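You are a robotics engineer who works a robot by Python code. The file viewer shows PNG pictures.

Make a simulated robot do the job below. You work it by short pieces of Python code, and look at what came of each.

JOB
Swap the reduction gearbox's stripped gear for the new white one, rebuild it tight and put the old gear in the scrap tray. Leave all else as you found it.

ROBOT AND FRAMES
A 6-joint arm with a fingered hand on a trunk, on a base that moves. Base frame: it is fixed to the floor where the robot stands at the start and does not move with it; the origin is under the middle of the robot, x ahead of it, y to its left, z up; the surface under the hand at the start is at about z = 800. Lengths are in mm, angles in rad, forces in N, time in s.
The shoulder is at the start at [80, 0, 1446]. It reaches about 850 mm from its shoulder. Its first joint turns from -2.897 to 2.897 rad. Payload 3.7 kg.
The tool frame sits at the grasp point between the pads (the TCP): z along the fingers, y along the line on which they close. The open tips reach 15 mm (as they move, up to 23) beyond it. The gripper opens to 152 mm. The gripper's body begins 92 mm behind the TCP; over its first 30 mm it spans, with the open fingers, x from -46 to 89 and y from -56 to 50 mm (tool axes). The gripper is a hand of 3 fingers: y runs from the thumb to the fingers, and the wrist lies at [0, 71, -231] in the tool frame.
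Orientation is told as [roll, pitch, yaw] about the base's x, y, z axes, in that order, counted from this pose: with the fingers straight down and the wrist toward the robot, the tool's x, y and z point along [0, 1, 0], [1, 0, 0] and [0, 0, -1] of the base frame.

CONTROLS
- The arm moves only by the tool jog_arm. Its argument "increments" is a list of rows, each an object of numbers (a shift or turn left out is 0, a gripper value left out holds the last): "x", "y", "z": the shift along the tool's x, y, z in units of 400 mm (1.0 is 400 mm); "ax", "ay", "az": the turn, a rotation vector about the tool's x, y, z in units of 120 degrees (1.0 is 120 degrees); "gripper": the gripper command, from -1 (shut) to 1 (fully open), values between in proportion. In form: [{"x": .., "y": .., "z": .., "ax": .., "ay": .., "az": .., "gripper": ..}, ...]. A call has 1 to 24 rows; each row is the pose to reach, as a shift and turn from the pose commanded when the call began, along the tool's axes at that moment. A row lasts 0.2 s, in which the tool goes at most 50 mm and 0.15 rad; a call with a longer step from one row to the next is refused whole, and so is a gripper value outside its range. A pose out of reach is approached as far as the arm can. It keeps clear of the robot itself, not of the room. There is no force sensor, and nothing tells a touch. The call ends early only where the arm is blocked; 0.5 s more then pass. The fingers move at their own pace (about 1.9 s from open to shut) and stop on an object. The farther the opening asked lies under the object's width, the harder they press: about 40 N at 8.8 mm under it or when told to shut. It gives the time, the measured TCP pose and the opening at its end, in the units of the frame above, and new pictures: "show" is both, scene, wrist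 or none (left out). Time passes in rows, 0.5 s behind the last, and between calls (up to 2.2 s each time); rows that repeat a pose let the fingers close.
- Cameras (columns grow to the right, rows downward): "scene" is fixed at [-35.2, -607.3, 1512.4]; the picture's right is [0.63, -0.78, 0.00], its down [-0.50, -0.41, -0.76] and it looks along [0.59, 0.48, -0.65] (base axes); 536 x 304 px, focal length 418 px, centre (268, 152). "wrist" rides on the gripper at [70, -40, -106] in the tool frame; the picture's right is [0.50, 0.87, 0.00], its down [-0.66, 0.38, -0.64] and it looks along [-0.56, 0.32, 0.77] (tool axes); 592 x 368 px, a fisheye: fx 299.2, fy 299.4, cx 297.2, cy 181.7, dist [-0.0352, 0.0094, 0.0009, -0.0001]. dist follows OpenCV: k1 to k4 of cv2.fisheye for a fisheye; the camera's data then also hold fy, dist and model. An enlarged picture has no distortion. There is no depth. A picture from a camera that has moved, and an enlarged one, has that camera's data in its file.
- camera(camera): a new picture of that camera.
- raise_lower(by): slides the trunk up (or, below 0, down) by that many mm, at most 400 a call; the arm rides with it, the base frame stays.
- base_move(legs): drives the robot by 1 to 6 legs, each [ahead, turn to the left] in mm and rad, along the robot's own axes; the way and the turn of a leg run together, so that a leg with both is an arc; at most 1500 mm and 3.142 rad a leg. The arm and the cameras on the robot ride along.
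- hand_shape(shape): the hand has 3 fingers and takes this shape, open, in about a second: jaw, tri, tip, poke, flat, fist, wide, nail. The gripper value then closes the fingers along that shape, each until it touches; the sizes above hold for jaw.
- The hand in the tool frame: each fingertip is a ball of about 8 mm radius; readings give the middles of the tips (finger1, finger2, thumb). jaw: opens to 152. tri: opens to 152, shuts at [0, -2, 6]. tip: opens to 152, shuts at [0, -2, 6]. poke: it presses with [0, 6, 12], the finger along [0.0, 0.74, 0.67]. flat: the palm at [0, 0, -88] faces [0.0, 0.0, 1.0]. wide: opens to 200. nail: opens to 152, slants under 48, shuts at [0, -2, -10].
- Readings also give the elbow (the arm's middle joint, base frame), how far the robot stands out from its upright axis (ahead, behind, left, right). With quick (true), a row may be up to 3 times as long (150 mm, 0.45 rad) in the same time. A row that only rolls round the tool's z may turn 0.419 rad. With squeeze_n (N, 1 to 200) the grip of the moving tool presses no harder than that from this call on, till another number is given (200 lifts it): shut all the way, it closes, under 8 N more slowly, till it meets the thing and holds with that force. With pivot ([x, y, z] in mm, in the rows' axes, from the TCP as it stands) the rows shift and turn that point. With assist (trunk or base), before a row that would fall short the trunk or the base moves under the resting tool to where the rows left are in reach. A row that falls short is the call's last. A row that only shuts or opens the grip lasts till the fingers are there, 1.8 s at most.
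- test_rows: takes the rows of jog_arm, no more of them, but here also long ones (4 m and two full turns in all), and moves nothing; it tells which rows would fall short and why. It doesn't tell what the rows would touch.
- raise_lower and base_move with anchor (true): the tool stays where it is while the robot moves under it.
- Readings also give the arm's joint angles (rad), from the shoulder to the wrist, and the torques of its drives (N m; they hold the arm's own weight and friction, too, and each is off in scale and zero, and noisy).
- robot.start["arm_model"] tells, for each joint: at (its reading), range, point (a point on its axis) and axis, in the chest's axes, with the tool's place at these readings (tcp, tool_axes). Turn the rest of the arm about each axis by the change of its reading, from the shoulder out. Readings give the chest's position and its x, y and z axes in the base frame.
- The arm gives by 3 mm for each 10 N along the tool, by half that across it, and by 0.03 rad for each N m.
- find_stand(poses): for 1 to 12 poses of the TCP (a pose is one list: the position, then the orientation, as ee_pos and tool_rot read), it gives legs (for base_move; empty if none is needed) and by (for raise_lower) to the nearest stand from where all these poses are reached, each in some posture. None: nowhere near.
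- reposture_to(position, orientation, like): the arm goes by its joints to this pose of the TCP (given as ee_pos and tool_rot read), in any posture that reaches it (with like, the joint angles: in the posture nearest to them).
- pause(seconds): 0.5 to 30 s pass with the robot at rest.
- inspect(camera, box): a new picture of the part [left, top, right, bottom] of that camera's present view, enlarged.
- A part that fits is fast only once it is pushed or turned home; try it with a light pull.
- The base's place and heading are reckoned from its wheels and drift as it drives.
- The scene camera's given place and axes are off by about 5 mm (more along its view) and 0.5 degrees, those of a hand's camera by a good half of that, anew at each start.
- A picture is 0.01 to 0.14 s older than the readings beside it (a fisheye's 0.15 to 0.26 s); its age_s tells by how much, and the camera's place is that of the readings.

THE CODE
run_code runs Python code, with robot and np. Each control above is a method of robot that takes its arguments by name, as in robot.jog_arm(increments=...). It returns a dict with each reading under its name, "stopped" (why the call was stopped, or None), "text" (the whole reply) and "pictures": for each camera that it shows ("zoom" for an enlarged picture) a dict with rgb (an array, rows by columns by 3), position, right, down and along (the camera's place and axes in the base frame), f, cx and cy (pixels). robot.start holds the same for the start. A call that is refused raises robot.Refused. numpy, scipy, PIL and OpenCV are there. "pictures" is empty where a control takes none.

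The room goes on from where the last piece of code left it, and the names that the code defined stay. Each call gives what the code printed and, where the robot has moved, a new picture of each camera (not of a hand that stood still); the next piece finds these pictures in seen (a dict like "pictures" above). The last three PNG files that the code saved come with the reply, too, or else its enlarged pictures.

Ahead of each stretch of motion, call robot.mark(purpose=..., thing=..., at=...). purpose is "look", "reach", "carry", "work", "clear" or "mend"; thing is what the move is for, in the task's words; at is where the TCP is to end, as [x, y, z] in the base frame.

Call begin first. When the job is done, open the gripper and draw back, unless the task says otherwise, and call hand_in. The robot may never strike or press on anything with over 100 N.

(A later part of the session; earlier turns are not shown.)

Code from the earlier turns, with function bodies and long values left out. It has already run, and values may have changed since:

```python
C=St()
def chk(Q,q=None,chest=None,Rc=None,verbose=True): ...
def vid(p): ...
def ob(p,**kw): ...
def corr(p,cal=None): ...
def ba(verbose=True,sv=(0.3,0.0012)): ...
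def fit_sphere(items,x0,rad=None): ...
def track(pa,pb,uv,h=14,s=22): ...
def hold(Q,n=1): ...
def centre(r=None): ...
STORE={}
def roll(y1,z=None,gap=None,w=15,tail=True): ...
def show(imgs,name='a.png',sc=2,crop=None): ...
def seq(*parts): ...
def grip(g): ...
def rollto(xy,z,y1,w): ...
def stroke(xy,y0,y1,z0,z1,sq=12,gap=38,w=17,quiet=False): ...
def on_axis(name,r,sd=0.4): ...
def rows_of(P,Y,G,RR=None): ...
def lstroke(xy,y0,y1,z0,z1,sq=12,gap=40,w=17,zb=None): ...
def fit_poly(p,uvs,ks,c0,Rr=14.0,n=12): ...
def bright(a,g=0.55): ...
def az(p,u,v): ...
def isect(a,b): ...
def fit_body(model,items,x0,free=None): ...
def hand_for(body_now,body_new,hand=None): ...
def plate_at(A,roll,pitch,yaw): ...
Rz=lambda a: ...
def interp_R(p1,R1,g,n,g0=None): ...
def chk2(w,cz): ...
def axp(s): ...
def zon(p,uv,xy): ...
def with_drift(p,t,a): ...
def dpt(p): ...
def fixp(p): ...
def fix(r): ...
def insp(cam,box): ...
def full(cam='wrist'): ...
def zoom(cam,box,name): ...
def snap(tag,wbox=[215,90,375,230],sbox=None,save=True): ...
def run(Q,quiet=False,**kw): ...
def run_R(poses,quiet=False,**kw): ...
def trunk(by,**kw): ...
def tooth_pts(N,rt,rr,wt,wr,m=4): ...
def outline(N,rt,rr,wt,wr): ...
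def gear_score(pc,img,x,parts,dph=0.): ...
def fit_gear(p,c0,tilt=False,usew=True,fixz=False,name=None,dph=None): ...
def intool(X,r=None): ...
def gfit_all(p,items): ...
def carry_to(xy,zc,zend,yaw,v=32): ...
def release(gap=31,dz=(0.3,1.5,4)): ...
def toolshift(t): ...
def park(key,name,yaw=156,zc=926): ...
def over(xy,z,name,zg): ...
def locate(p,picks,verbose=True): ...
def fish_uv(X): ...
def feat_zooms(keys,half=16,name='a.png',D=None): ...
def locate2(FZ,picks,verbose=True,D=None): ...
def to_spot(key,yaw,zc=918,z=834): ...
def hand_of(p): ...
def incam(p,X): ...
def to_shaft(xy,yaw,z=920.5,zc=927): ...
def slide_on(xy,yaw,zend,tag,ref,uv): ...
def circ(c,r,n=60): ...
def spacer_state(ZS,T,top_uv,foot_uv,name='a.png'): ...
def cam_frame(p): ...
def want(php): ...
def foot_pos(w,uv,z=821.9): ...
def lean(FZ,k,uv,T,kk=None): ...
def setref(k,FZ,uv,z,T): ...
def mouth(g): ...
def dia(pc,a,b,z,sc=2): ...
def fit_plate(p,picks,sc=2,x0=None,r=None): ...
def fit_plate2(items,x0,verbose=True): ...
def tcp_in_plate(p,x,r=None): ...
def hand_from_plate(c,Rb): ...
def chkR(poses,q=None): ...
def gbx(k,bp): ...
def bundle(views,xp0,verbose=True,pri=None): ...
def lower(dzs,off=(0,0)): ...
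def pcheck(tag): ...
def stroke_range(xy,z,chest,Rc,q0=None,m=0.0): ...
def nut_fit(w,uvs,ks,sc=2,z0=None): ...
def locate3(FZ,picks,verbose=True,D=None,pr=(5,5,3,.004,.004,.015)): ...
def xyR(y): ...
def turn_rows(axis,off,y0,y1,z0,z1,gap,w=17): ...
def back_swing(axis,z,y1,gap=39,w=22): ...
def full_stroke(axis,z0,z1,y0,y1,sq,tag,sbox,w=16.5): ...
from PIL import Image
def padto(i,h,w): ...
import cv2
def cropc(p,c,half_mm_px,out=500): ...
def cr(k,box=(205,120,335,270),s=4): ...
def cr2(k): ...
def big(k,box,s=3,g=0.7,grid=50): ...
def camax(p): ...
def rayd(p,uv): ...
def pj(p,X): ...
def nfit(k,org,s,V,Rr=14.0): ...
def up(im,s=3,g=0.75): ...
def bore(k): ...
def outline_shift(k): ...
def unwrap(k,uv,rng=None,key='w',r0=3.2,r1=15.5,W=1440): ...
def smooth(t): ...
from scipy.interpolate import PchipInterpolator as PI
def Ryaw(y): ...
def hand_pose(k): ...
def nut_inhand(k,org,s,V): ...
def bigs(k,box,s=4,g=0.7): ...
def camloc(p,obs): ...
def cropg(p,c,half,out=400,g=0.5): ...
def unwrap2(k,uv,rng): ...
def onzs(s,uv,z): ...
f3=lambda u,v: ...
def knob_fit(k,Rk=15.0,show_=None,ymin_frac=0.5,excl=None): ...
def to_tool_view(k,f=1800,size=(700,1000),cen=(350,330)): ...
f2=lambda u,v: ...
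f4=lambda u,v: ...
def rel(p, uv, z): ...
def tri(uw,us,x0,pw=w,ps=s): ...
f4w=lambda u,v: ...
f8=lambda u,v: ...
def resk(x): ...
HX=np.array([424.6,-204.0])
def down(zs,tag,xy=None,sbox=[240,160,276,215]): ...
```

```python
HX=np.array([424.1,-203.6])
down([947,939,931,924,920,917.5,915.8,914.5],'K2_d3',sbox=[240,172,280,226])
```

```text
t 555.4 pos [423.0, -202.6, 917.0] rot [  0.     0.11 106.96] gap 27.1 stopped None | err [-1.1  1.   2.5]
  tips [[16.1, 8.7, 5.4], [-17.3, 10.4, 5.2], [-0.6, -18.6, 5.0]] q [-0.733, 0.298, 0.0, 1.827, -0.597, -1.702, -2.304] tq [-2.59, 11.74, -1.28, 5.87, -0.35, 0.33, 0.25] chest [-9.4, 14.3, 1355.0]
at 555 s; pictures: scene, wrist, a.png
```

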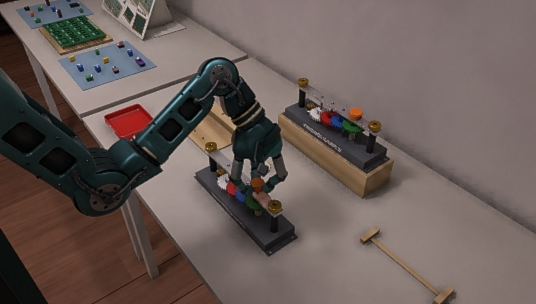

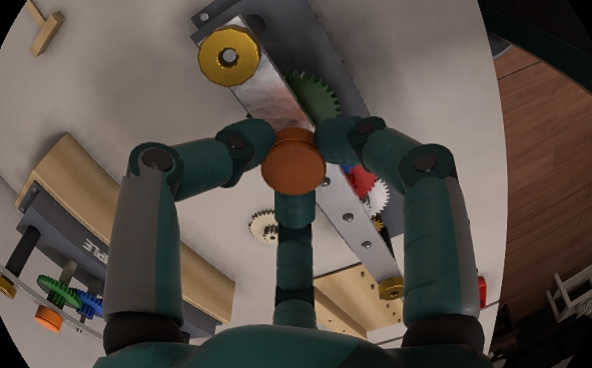

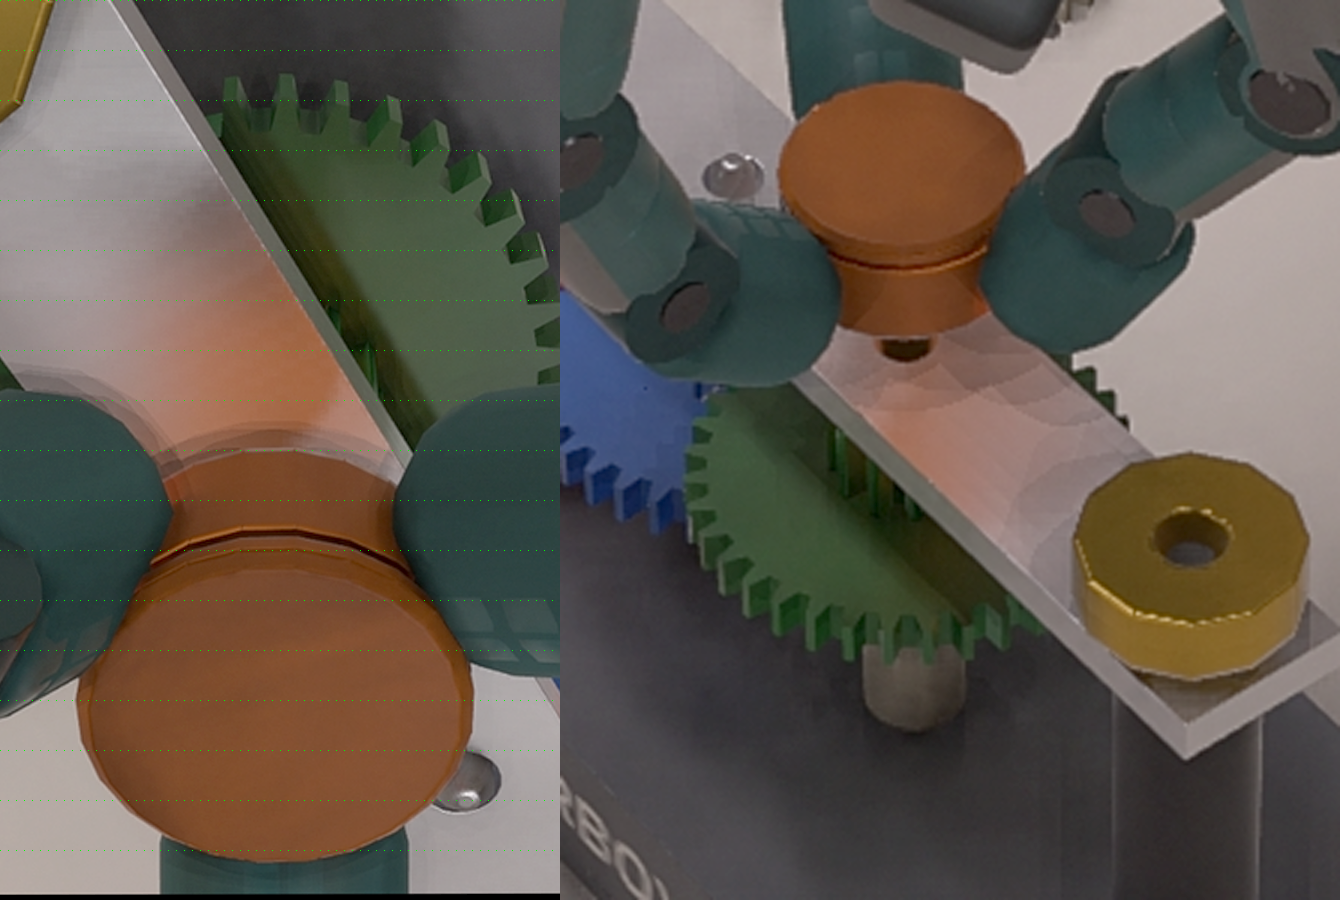

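```python
robot.mark(purpose="work",thing="output shaft (press it home)",at=[*HX,902.8])
down([911,907.5,905,903.6,902.8],'K2_d4',sbox=[240,172,280,226])
def scene_view(k,like,box,s=6,g=0.7):
    p=STORE[k]['s'];q=STORE[like]['s']
    u,v=np.meshgrid(np.arange((box[2]-box[0])*s)/s+box[0],np.arange((box[3]-box[1])*s)/s+box[1])
    mu=(u-q['cx'])/q['f']*p['f']+p['cx'];mv=(v-q['cy'])/q['f']*p['f']+p['cy']
    o=cv2.remap(p['rgb'],mu.astype(np.float32),mv.astype(np.float32),cv2.INTER_CUBIC)
    o=np.clip(255*(o/255.)**g,0,255).astype(np.uint8).copy()
    for y in range(0,o.shape[0],40): o[y,::6]=(0,255,0)
    for x in range(0,o.shape[1],40): o[::6,x]=(0,255,0)
    return o
Image.fromarray(np.hstack([scene_view(k,'K_over',(220,115,300,195),7) for k in ['K_over','K2_d4']])).save('b.png')
```

```text
t 557.1 pos [422.1, -201.2, 905.3] rot [  0.     0.11 106.96] gap 27.1 stopped None | err [-2.   2.4  2.5]
  tips [[16.1, 8.7, 5.4], [-17.3, 10.4, 5.2], [-0.6, -18.6, 5.0]] q [-0.731, 0.284, 0.0, 1.799, -0.592, -1.667, -2.281] tq [-2.16, 11.08, -0.91, 5.51, -0.67, 0.31, 0.19] chest [-9.4, 14.5, 1355.0]
at 557 s; pictures: scene, wrist, a.png, b.png
```

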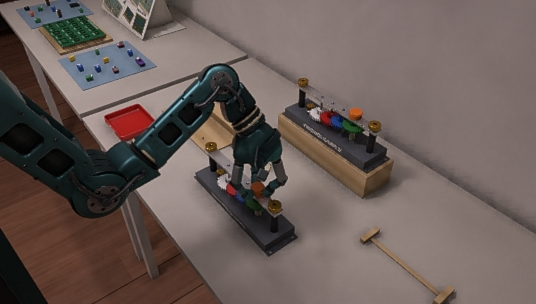

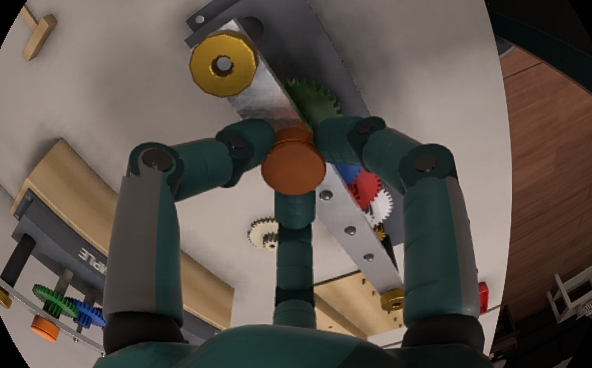

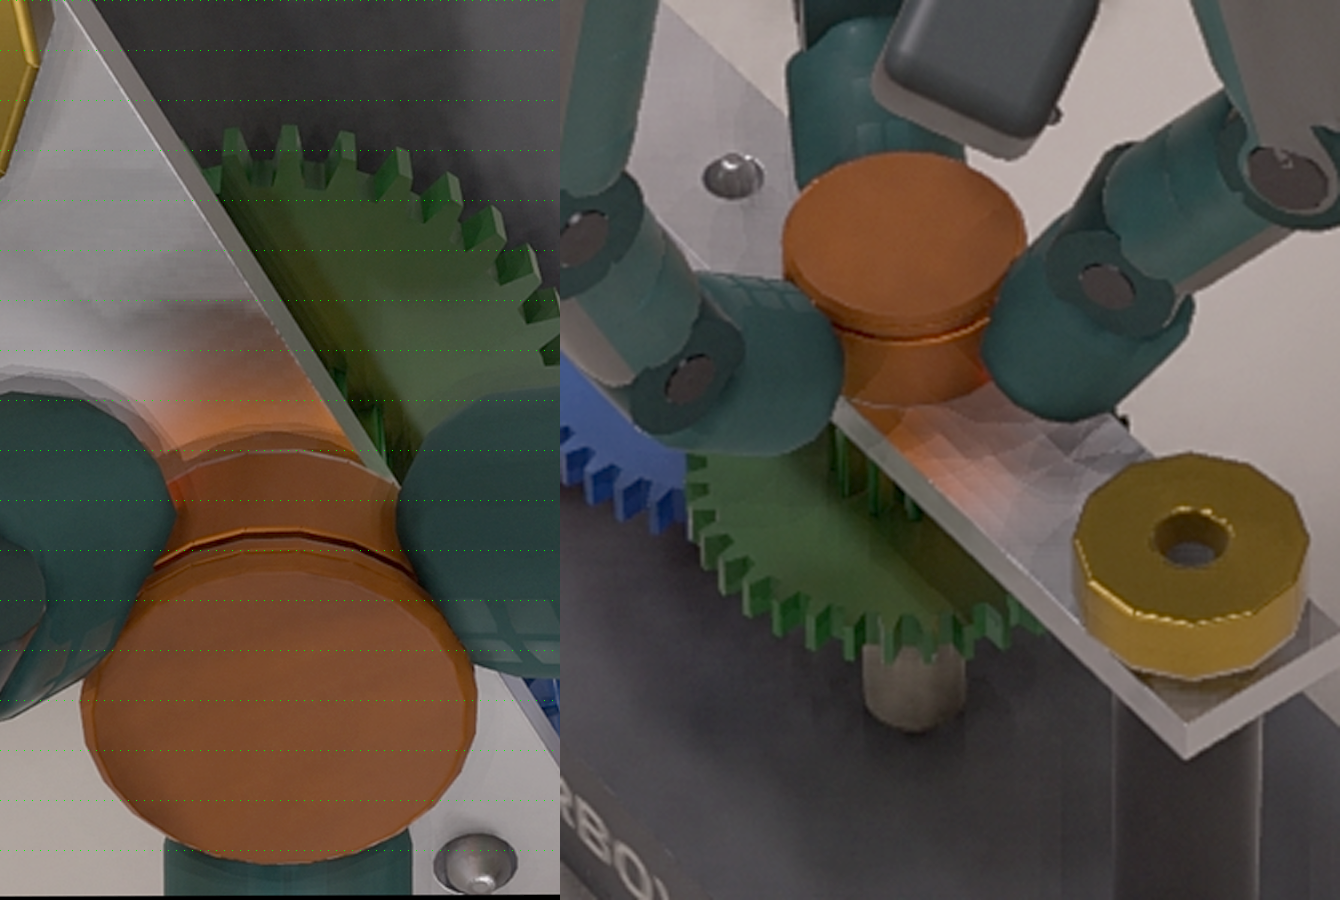

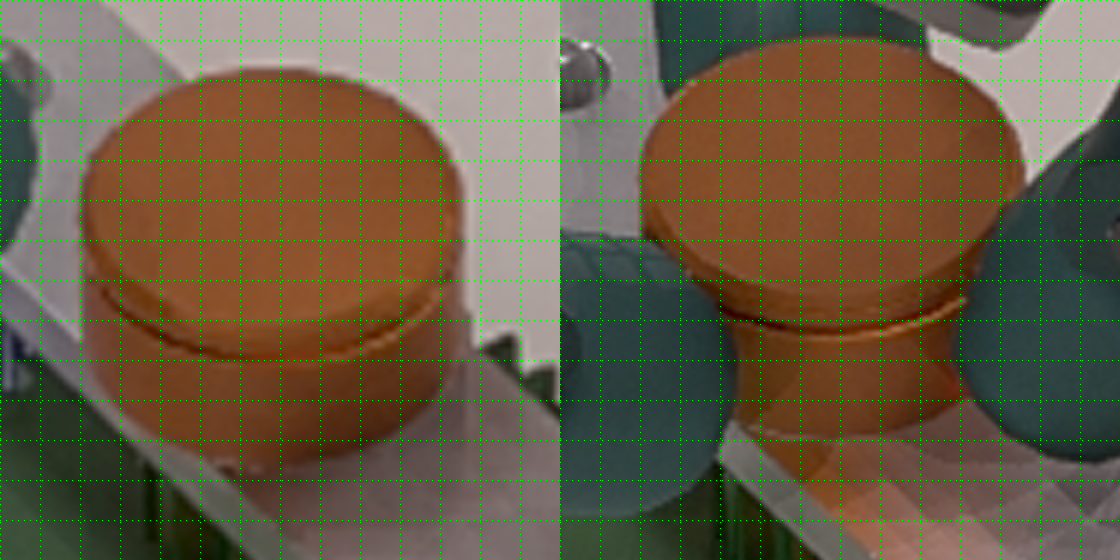

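```python
down([901.3,900.0,899.0,898.6],'K2_d5',sbox=[240,172,280,226])
Image.fromarray(np.hstack([scene_view(k,'K_over',(220,115,300,195),7) for k in ['K_over','K2_d5']])).save('b.png')
```

```text
t 558.3 pos [422.9, -199.7, 904.1] rot [ -0.06   0.11 107.19] gap 25.8 stopped None | err [-1.2  3.9  5.5]
  tips [[10.3, 5.8, 1.8], [-11.9, 5.9, 2.8], [-0.6, -18.6, 5.0]] q [-0.737, 0.281, 0.0, 1.794, -0.595, -1.66, -2.272] tq [-0.67, 9.33, -1.37, 4.18, -0.93, 0.69, 0.19] chest [-9.9, 15.1, 1356.0]
at 558 s; pictures: scene, wrist, a.png, b.png
```

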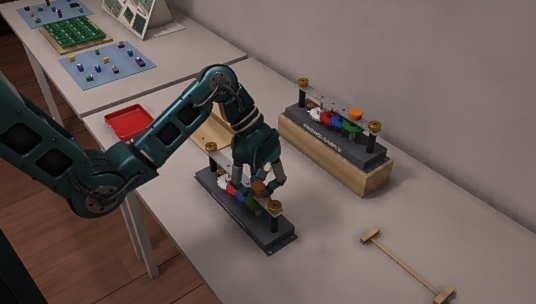

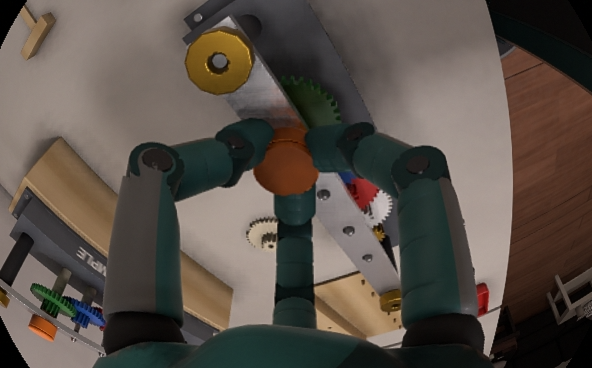

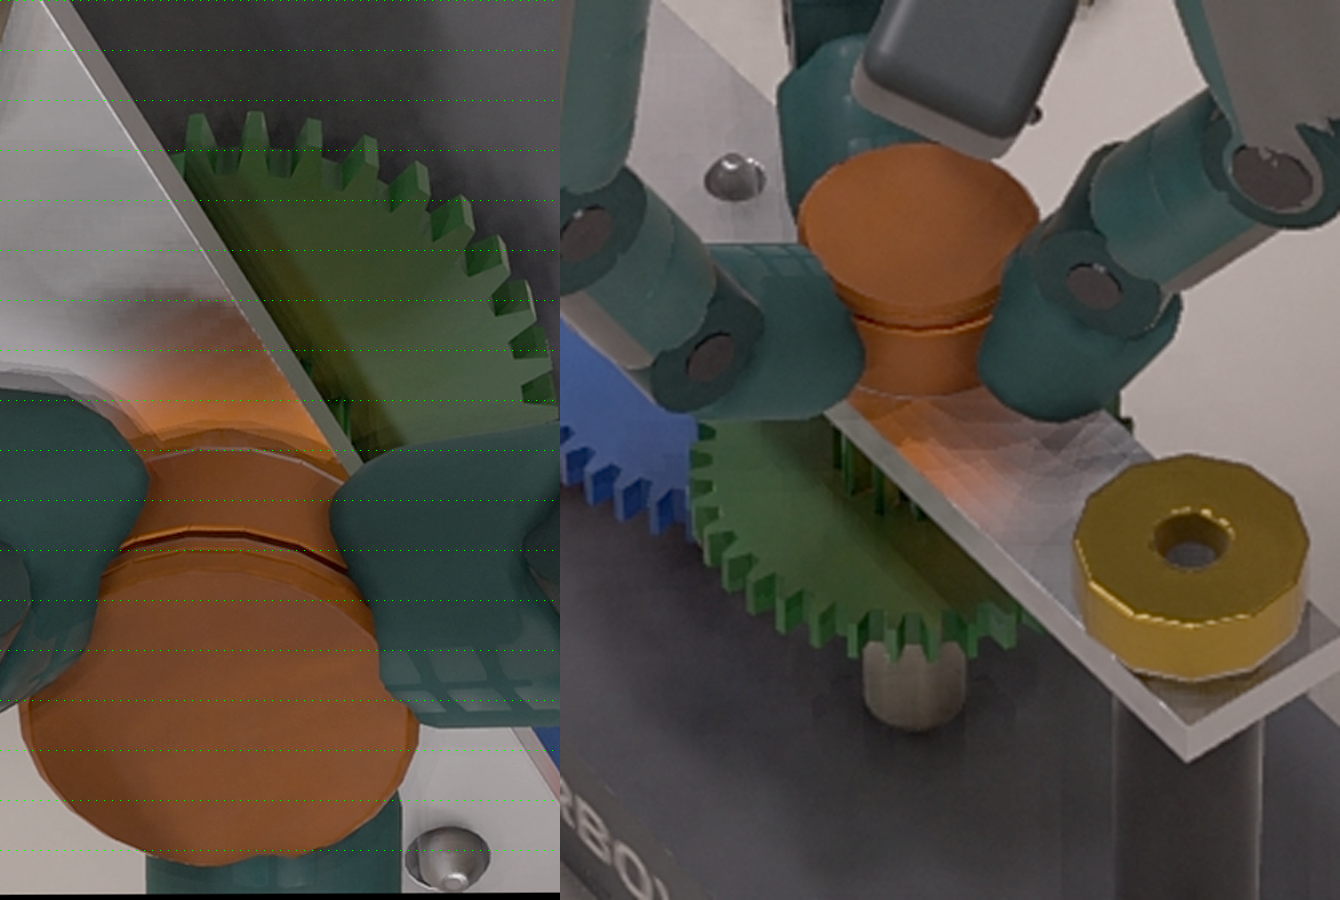

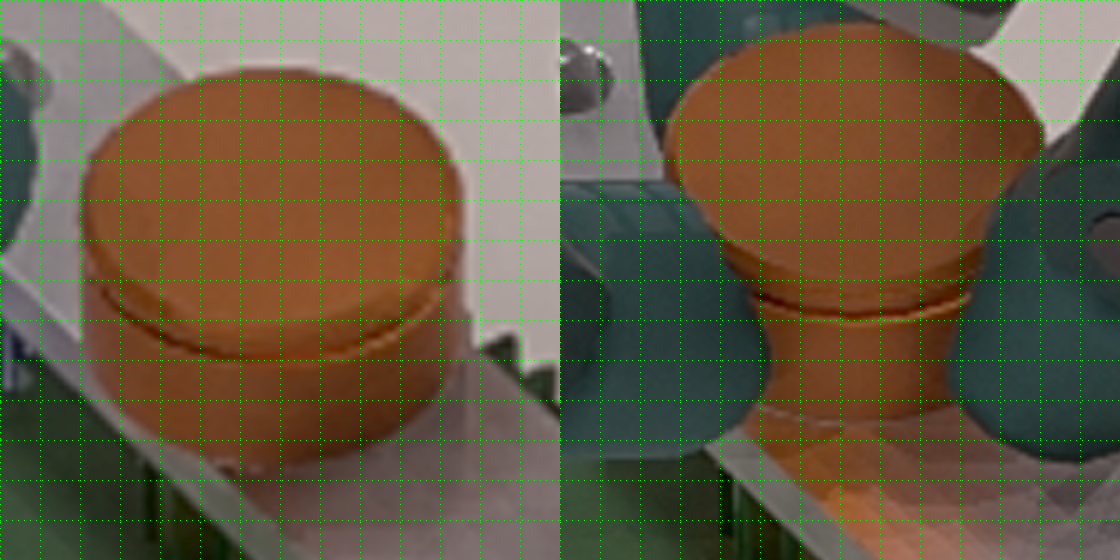

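```python
robot.mark(purpose="reach",thing="orange knob (fingertips onto its top)",at=[*HX,929])
run(np.array([[*HX,901.5,107,42],[*HX,903.5,107,42],[*HX,912,107,42],[*HX,924,107,42],[*HX,930,107,40],[*HX,930,107,0],[*HX,930,107,0],[*HX,930,107,0]]),squeeze_n=40)
snap('K2_top',wbox=[225,60,365,220],sbox=[240,166,280,220],save=False)
Image.fromarray(np.hstack([scene_view(k,'K_over',(220,85,300,195),7) for k in ['K_over','K2_top']])).save('b.png')
Image.fromarray(STORE['K2_top']['w']['rgb']).save('a.png')
```

```text
t 561.9 pos [422.6, -203.1, 932.3] rot [ -0.06   0.06 107.01] gap 0.1 stopped None | err [-1.5  0.5  2.3]
  tips [[4.6, 4.0, 5.6], [-5.7, 3.3, 4.9], [0.1, -6.2, 5.4]] q [-0.733, 0.318, 0.0, 1.859, -0.6, -1.744, -2.334] tq [-2.26, 11.35, -1.3, 5.23, -0.26, 0.29, 0.28] chest [-8.9, 13.1, 1354.8]
at 562 s; pictures: scene, wrist, b.png, a.png
```

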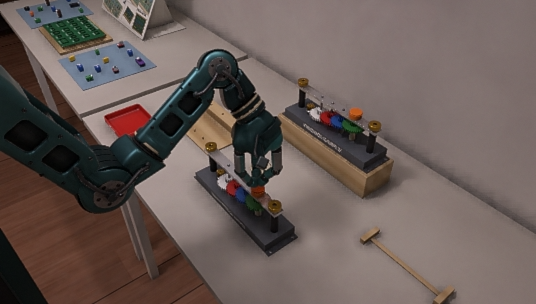

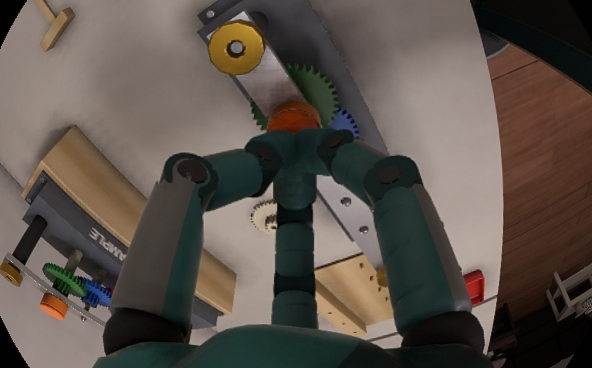

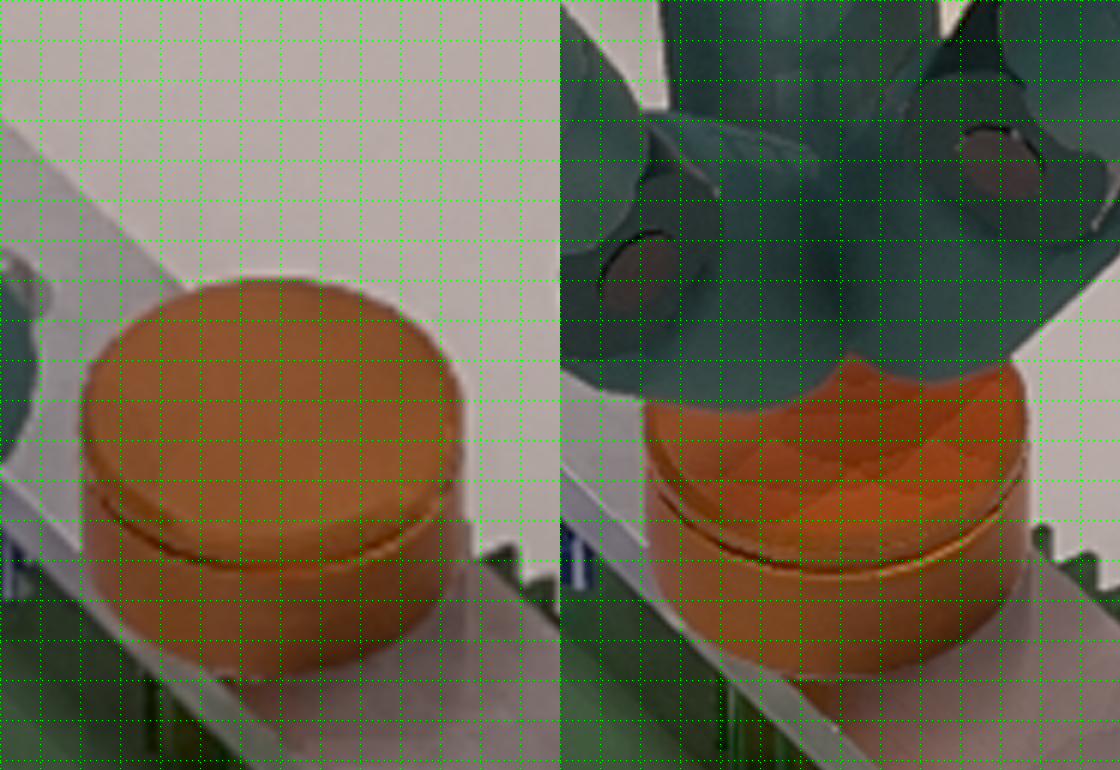

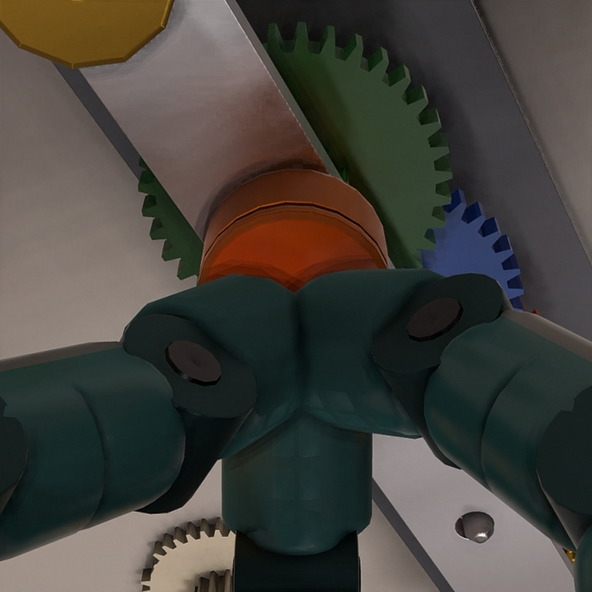

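```python
robot.mark(purpose="work",thing="output shaft (press it home by its knob)",at=[*HX,913.5])
run(np.array([[*HX,z,107,0] for z in [923,918,915.5,913.5,913.5]]))
snap('K2_press',wbox=[225,60,365,220],sbox=[240,166,280,220],save=False)
Image.fromarray(np.hstack([scene_view(k,'K_over',(220,115,300,195),6) for k in ['K_over','K2_top','K2_press']])).save('b.png')
r=robot.inspect(camera='scene',box=[90,95,175,150])['pictures']['zoom'];STORE['tray']={'s':r}
Image.fromarray(up(r['rgb'],2,0.8)).save('a.png')
g=robot.inspect(camera='wrist',box=[235,195,295,255])['pictures']['zoom'];STORE['oldg']={'w':g,'r':C.last}
Image.fromarray(up(g['rgb'],1,0.8)).save('c.png')
```

```text
t 563.0 pos [422.9, -202.8, 920.7] rot [ -0.11   0.17 107.07] gap 0.1 stopped None | err [-1.2  0.8  7.2]
  tips [[4.6, 4.0, 5.6], [-5.7, 3.3, 4.9], [0.1, -6.2, 5.4]] q [-0.733, 0.304, 0.0, 1.831, -0.597, -1.707, -2.307] tq [-2.69, 7.78, -1.33, 3.33, 0.15, -0.07, 0.35] chest [-11.8, 16.0, 1357.1]
at 563 s; pictures: scene, wrist, b.png, a.png, c.png
```

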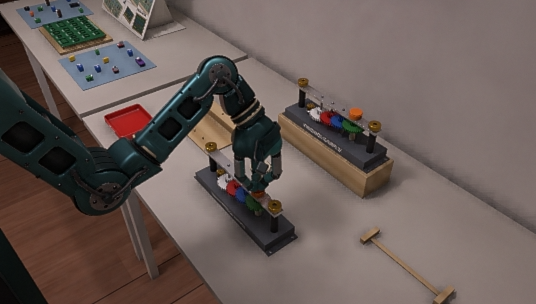

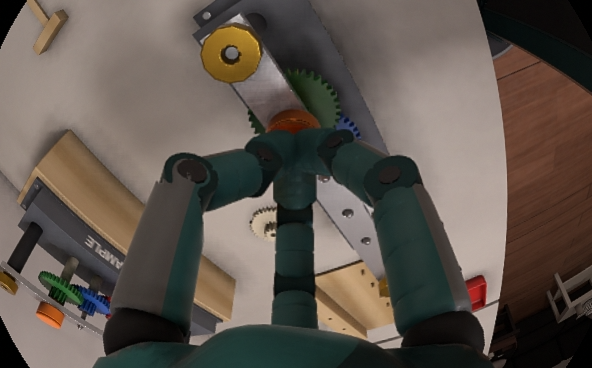

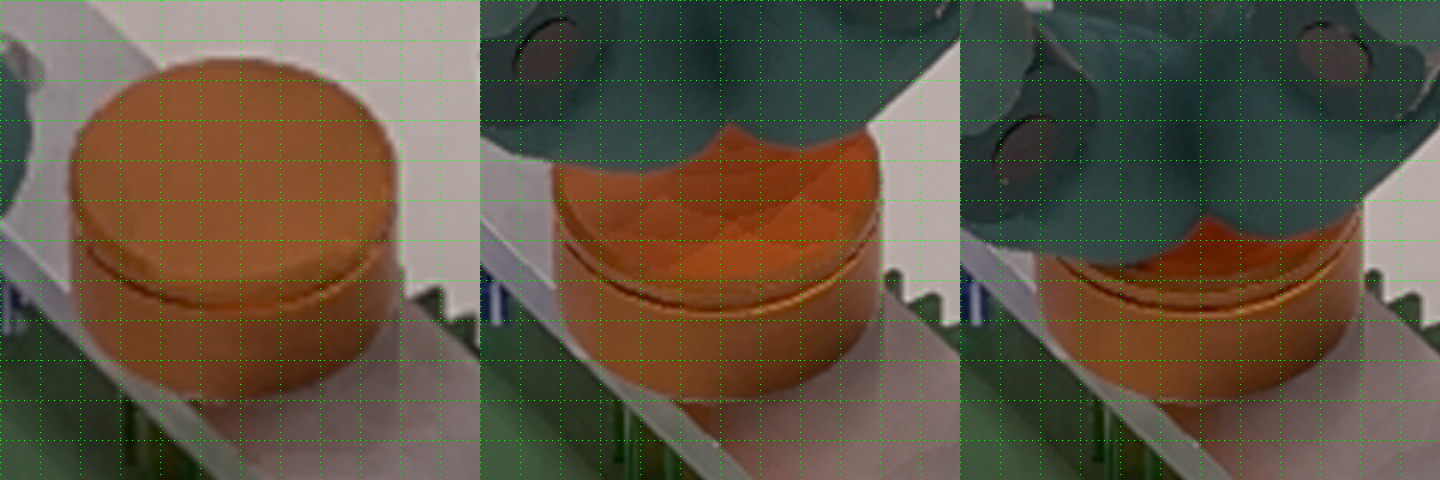

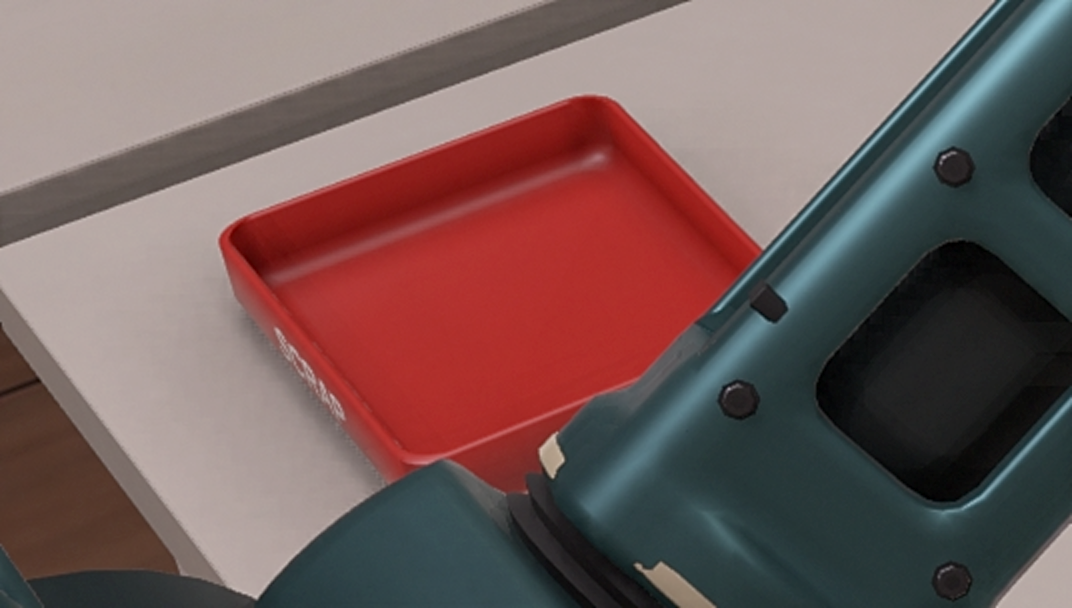

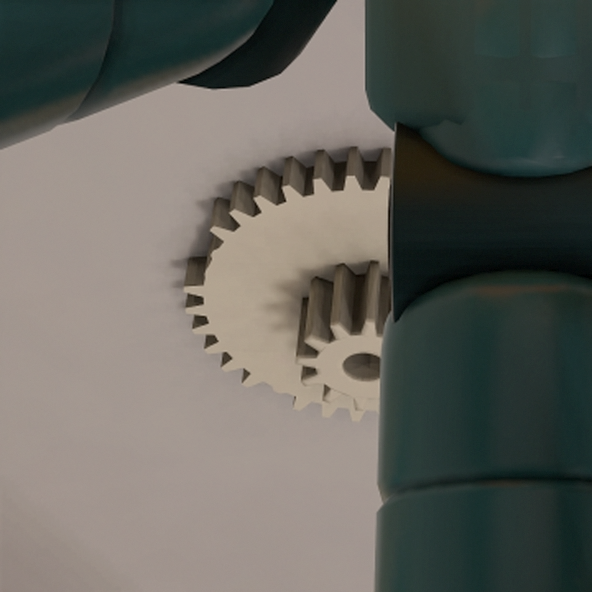

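```python
s=STORE['tray']['s']
for z in [818,822,826]:
    P=[onzs(s,f2(*uv),z) for uv in [(214,236),(600,88),(408,470)]];print(z,np.round((P[1]+P[2])/2,1),np.round([np.linalg.norm(P[0]-P[1]),np.linalg.norm(P[0]-P[2])],1),np.degrees(np.arctan2(*(P[1]-P[0])[[1,0]])).round(1))
g=STORE['oldg']['w'];print('old gear (wrist)',np.round(onzs(g,(365,367),815),1))
OG=np.array([561.5,-92.5])
robot.mark(purpose="reach",thing="old stripped gear",at=[*OG,838])
Q=[[*HX,922,107,0],[*HX,934,107,10]]
ts=np.array([0,1,3,5,7,8]);px=[HX[0],436,500,550,OG[0],OG[0]];py=[HX[1],-194,-143,-102,OG[1],OG[1]];pz=[934,944,942,902,850,838];pw=[107,112,128,143,150,150]
for i in range(1,9): Q.append([PI(ts,px)(i),PI(ts,py)(i),PI(ts,pz)(i),PI(ts,pw)(i),31])
Q=hold(np.array(Q,float),2);print(np.round(Q,1));st=np.linalg.norm(np.diff(Q[:,:3],axis=0),axis=1).max();dy=np.abs(np.diff(Q[:,3])).max();okk=chk(Q,verbose=False)[0];print(st,dy,okk)
if okk and st<50 and dy<8.55:
    run(Q)
    snap('O2_over',wbox=[215,60,375,220],sbox=[225,130,305,190])
```

```text
818 [463.2 300.1 818. ] [107.9 123.4] -11.6
822 [460.3 294.9 822. ] [107.3 122.7] -11.6
826 [457.4 289.7 826. ] [106.6 122. ] -11.6
old gear (wrist) [ 560.4 -103.4  815. ]
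[[ 424.1 -203.6  922.   107.     0. ]
 [ 424.1 -203.6  934.   107.    10. ]
 [ 436.  -194.   944.   112.    31. ]
 [ 465.1 -170.9  943.5  119.6   31. ]
 [ 500.  -143.   942.   128.    31. ]
 [ 529.7 -118.7  927.2  136.2   31. ]
 [ 550.  -102.   902.   143.    31. ]
 [ 558.1  -95.3  874.3  147.7   31. ]
 [ 561.5  -92.5  850.   150.    31. ]
 [ 561.5  -92.5  838.   150.    31. ]
 [ 561.5  -92.5  838.   150.    31. ]
 [ 561.5  -92.5  838.   150.    31. ]]
44.67446853930454 8.435483870967744 True
t 565.5 pos [559.3, -92.1, 841.5] rot [ -0.11   0.11 149.93] gap 29.5 stopped None | err [-2.2  0.4  3.5]
  tips [[19.6, 11.5, 6.5], [-20.0, 11.8, 5.2], [-0.2, -24.1, 6.5]] q [-0.948, 0.51, 0.0, 1.183, -0.363, -1.086, -2.557] tq [-2.39, 14.32, -1.46, 6.32, -0.13, 0.34, 0.33] chest [-9.0, 14.1, 1356.2]
at 566 s; pictures: scene, wrist, a.png, b.png
```

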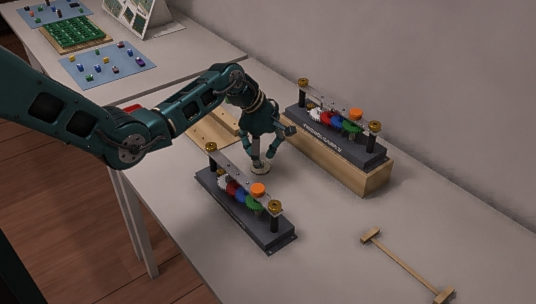

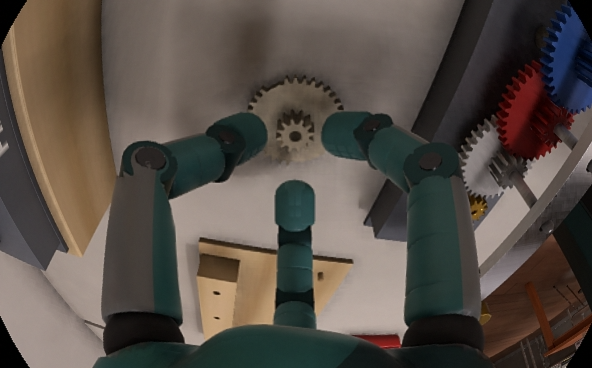

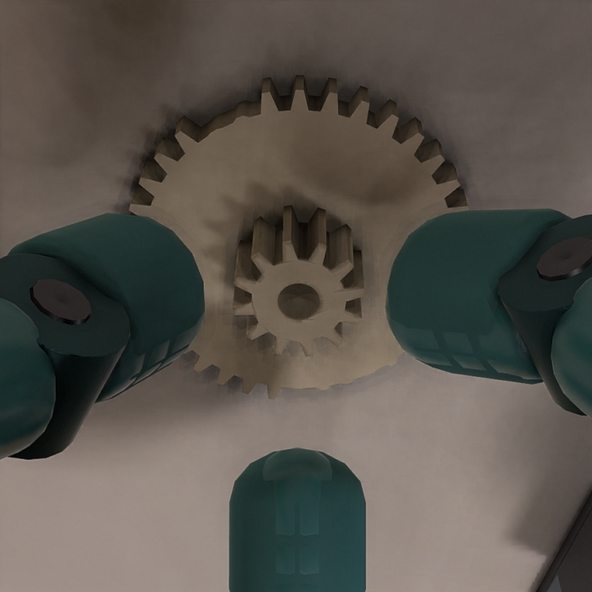

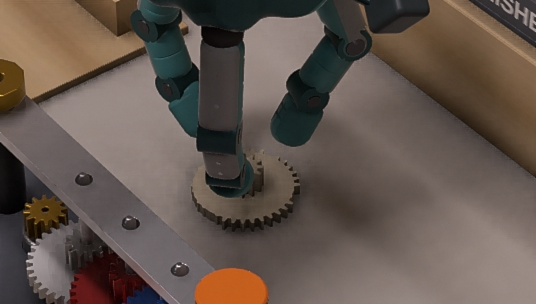

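```python
p=STORE['O2_over']['w'];t,R=hand_pose('O2_over');print(t)
for dz in [25,26.5,28]:
    d=rayd(p,(298.5,301));X=np.array(p['position'])+d*(-(106+dz))/d[2];print(dz,np.round(R.T@(X-t),2),np.round(X-t,2))
ims=[]
for k in ['O_grip','R2_grip','B2_grip','O2_over']:
    o=to_tool_view(k,size=(400,700),cen=(210,130));o=np.clip(255*(o/255.)**0.7,0,255).astype(np.uint8).copy()
    for y in range(0,700,50): o[y,::8]=(0,255,0)
    o[::8,200]=(0,255,0);ims.append(o)
Image.fromarray(np.hstack(ims)).save('a.png')
```

```text
[559.86 -89.86 841.4 ]
25 [-0.41 -1.14 25.  ] [  1.19  -0.21 -25.  ]
26.5 [-1.22 -0.69 26.5 ] [  1.21   0.71 -26.5 ]
28 [-2.03 -0.25 28.  ] [  1.23   1.63 -28.  ]
at 566 s; pictures: a.png
```

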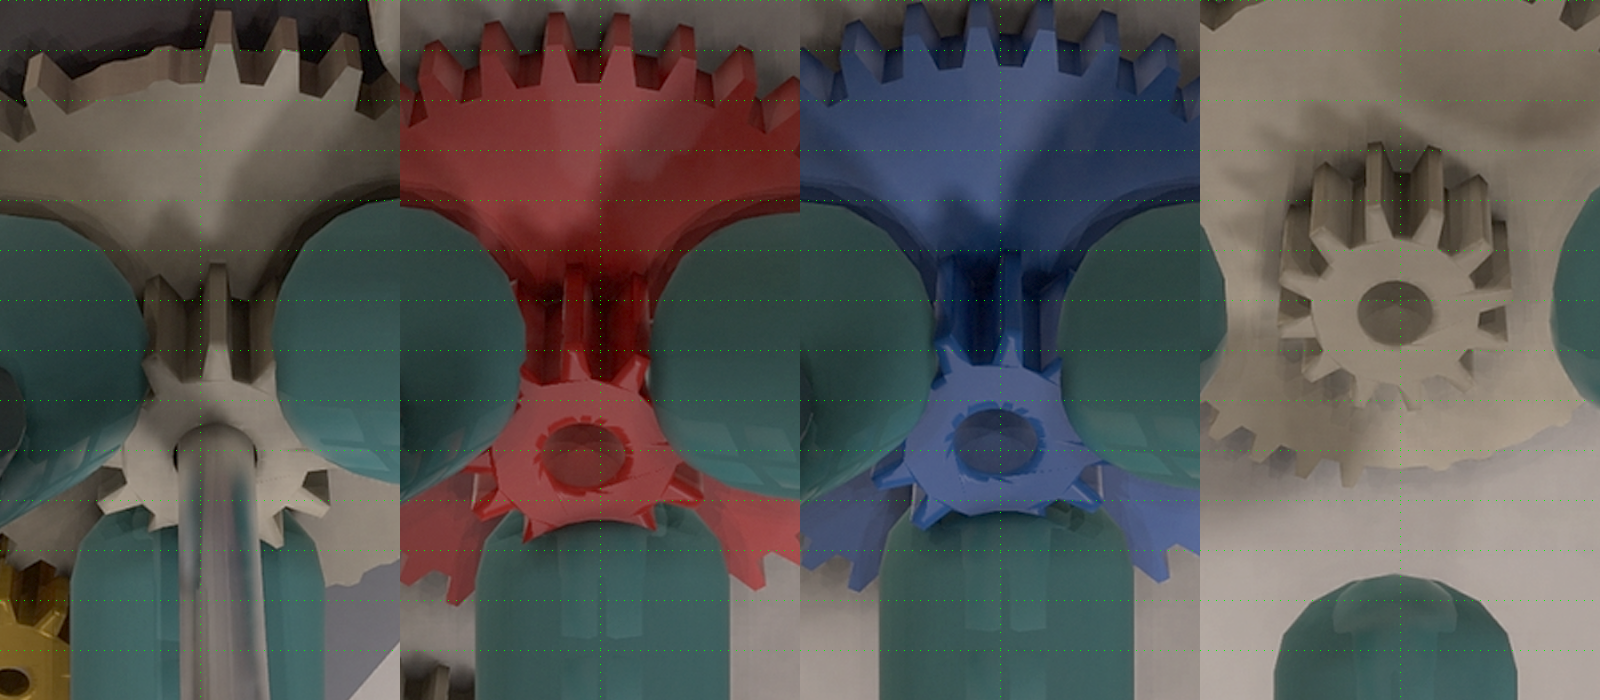

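```python
OG=np.array([562.2,-92.6])
robot.mark(purpose="reach",thing="old stripped gear",at=[*OG,818.9])
run(np.array([[*OG,830,150,31],[*OG,822,150,31],[*OG,818.9,150,31],[*OG,818.9,150,31]]))
run(np.array([[*OG,818.9,150,0]]*5),squeeze_n=9)
snap('O2_grip',wbox=[215,60,375,220],sbox=[225,130,305,190])
for y in [165,180,195]:
    print(y,chk(np.array([[540,60,890,160,0],[468,308,850,y,0],[468,308,820,y,0]],float),verbose=False))
```

```text
t 566.8 pos [561.7, -92.6, 822.5] rot [ -0.11   0.11 149.93] gap 29.5 stopped None | err [-0.5  0.   3.6]
  tips [[19.6, 11.5, 6.5], [-20.0, 11.8, 5.2], [-0.2, -24.1, 6.5]] q [-0.946, 0.517, 0.0, 1.098, -0.379, -1.012, -2.525] tq [-2.53, 13.9, -1.66, 5.85, -0.21, 0.43, 0.28] chest [-8.9, 14.1, 1356.2]
t 568.7 pos [561.6, -92.6, 822.3] rot [ -0.11   0.11 149.93] gap 12.1 stopped None | err [-0.6  0.   3.4]
  tips [[11.0, 5.8, 6.2], [-13.1, 8.1, 5.9], [-0.5, -13.3, 6.2]] q [-0.946, 0.517, 0.0, 1.098, -0.379, -1.012, -2.525] tq [-2.34, 14.56, -1.39, 5.8, -0.14, 0.39, 0.31] chest [-8.9, 14.1, 1356.2]
165 (True, array([-1.76,  0.89,  0.  ,  0.36, -0.73, -1.  , -1.74]))
180 (True, array([-1.74,  0.74,  0.  ,  0.67, -0.59, -0.96, -2.12]))
195 (True, array([-1.71,  0.68,  0.  ,  0.79, -0.41, -0.88, -2.48]))
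at 569 s; pictures: scene, wrist, a.png, b.png
```

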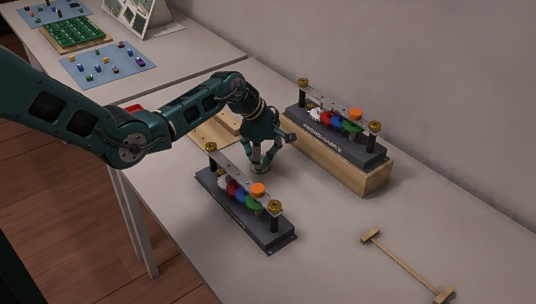

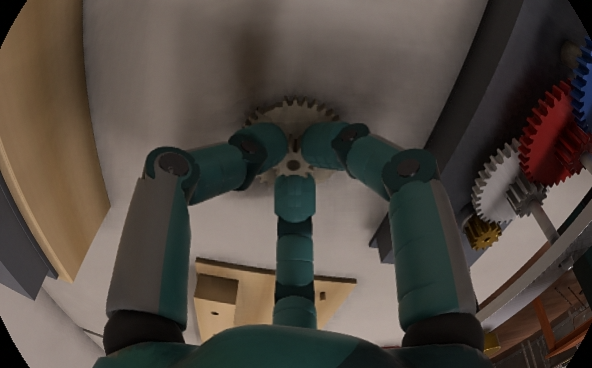

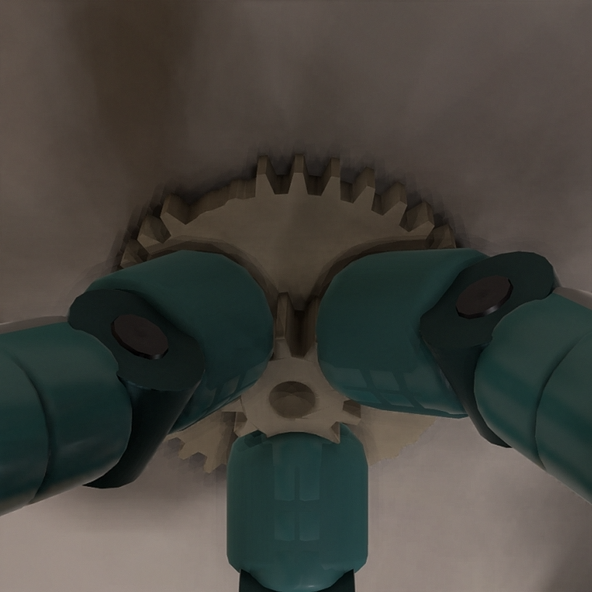

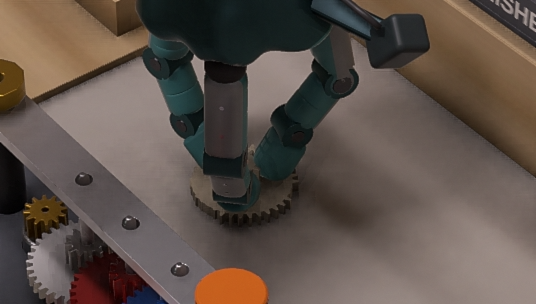

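```python
TR=np.array([467.0,308.0])
robot.mark(purpose="carry",thing="old stripped gear (to the scrap tray)",at=[*TR,826])
Q=[[*OG,824,150,0],[*OG,838,150,0]]
ts=np.array([0,1,2,5,9,12,14,15]);px=[OG[0],563,565,566,530,482,468,TR[0]];py=[OG[1],-88,-70,30,175,280,306,TR[1]];pz=[838,862,885,905,903,888,868,860];pw=[150,151,153,161,174,183,185,185]
for i in range(1,16): Q.append([PI(ts,px)(i),PI(ts,py)(i),PI(ts,pz)(i),PI(ts,pw)(i),0])
Q=hold(np.array(Q,float),2);st=np.linalg.norm(np.diff(Q[:,:3],axis=0),axis=1).max();dy=np.abs(np.diff(Q[:,3])).max();okk=chk(Q,verbose=False)[0];print(st,dy,okk)
if okk and st<50 and dy<8.55:
    run(Q)
    snap('O2_tray',wbox=[150,0,440,290],sbox=[90,85,175,150])
```

```text
43.080253086188854 3.394783106423006 True
t 573.0 pos [466.2, 308.9, 862.6] rot [   0.      0.34 -175.11] gap 13.2 stopped None | err [-0.8  0.9  2.6]
  tips [[11.0, 5.8, 6.2], [-14.8, 8.3, 6.4], [0.0, -12.7, 5.1]] q [-1.738, 0.672, 0.0, 0.967, -0.482, -1.11, -2.347] tq [-2.55, 16.08, -1.4, 6.15, -0.24, 0.28, 0.23] chest [-8.9, 14.3, 1356.2]
at 573 s; pictures: scene, wrist, a.png, b.png
```

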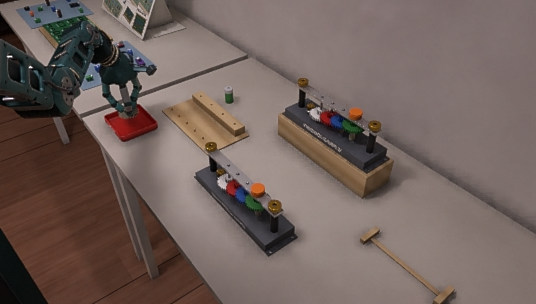

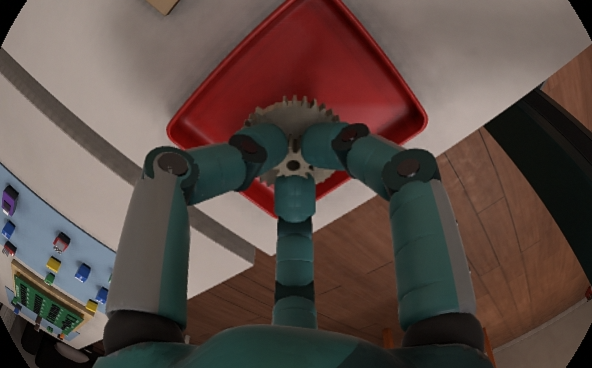

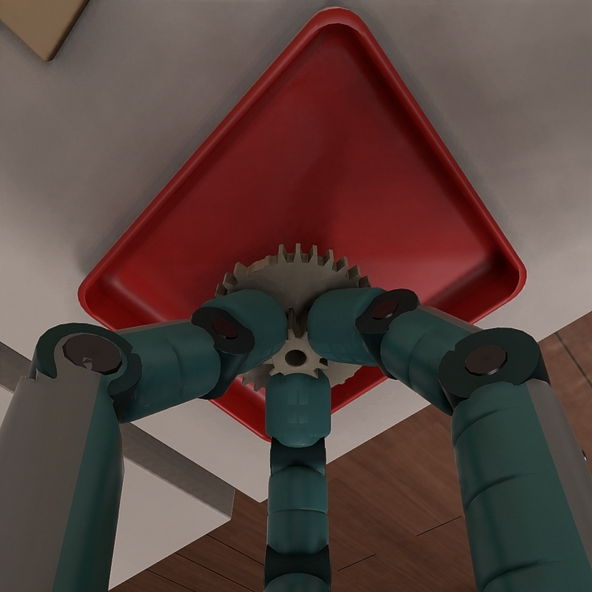

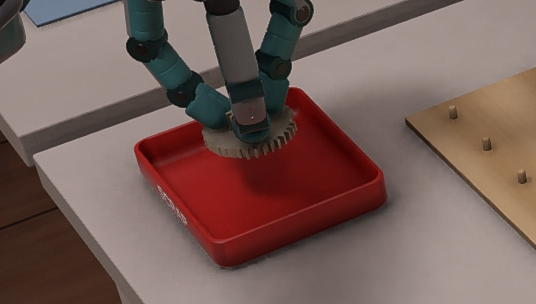

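```python
p=STORE['O2_tray']['w'];t,R=hand_pose('O2_tray')
for z in [818,821]:
    c=(onzs(p,(78,295),z)+onzs(p,(527,278),z))/2;print(z,np.round(c-t,1),np.linalg.norm(onzs(p,(78,295),z)-onzs(p,(527,278),z)))
c=(onzs(p,(78,295),820)+onzs(p,(527,278),820))/2
TR2=TR+np.clip((c-t)[:2],-15,15);print(TR2)
mid=(TR+TR2)/2
Q=np.array([[*mid,851,185,0],[*TR2,839,185,0],[*TR2,829,185,0],[*TR2,823.5,185,0],[*TR2,821.0,185,0],[*TR2,821.0,185,0]])
okk=chk(Q,verbose=False)[0];print(okk)
if okk:
    run(Q)
    snap('O2_in',wbox=[150,0,440,290],sbox=[100,95,165,145])
```

```text
818 [  0.5   1.2 -44.8] 160.80476356583054
821 [  1.4  -0.1 -41.8] 157.60572980788962
[468.14 308.3 ]
True
t 574.7 pos [468.1, 310.3, 826.3] rot [   0.      0.34 -175.11] gap 13.1 stopped None | err [-0.04  2.    5.3 ]
  tips [[11.0, 5.8, 6.2], [-13.7, 8.0, 5.5], [0.0, -12.7, 5.1]] q [-1.737, 0.712, 0.0, 0.742, -0.536, -0.949, -2.243] tq [-2.5, 15.31, -1.13, 5.14, -0.08, 0.21, 0.3] chest [-9.3, 14.0, 1356.3]
at 575 s; pictures: scene, wrist, a.png, b.png
```

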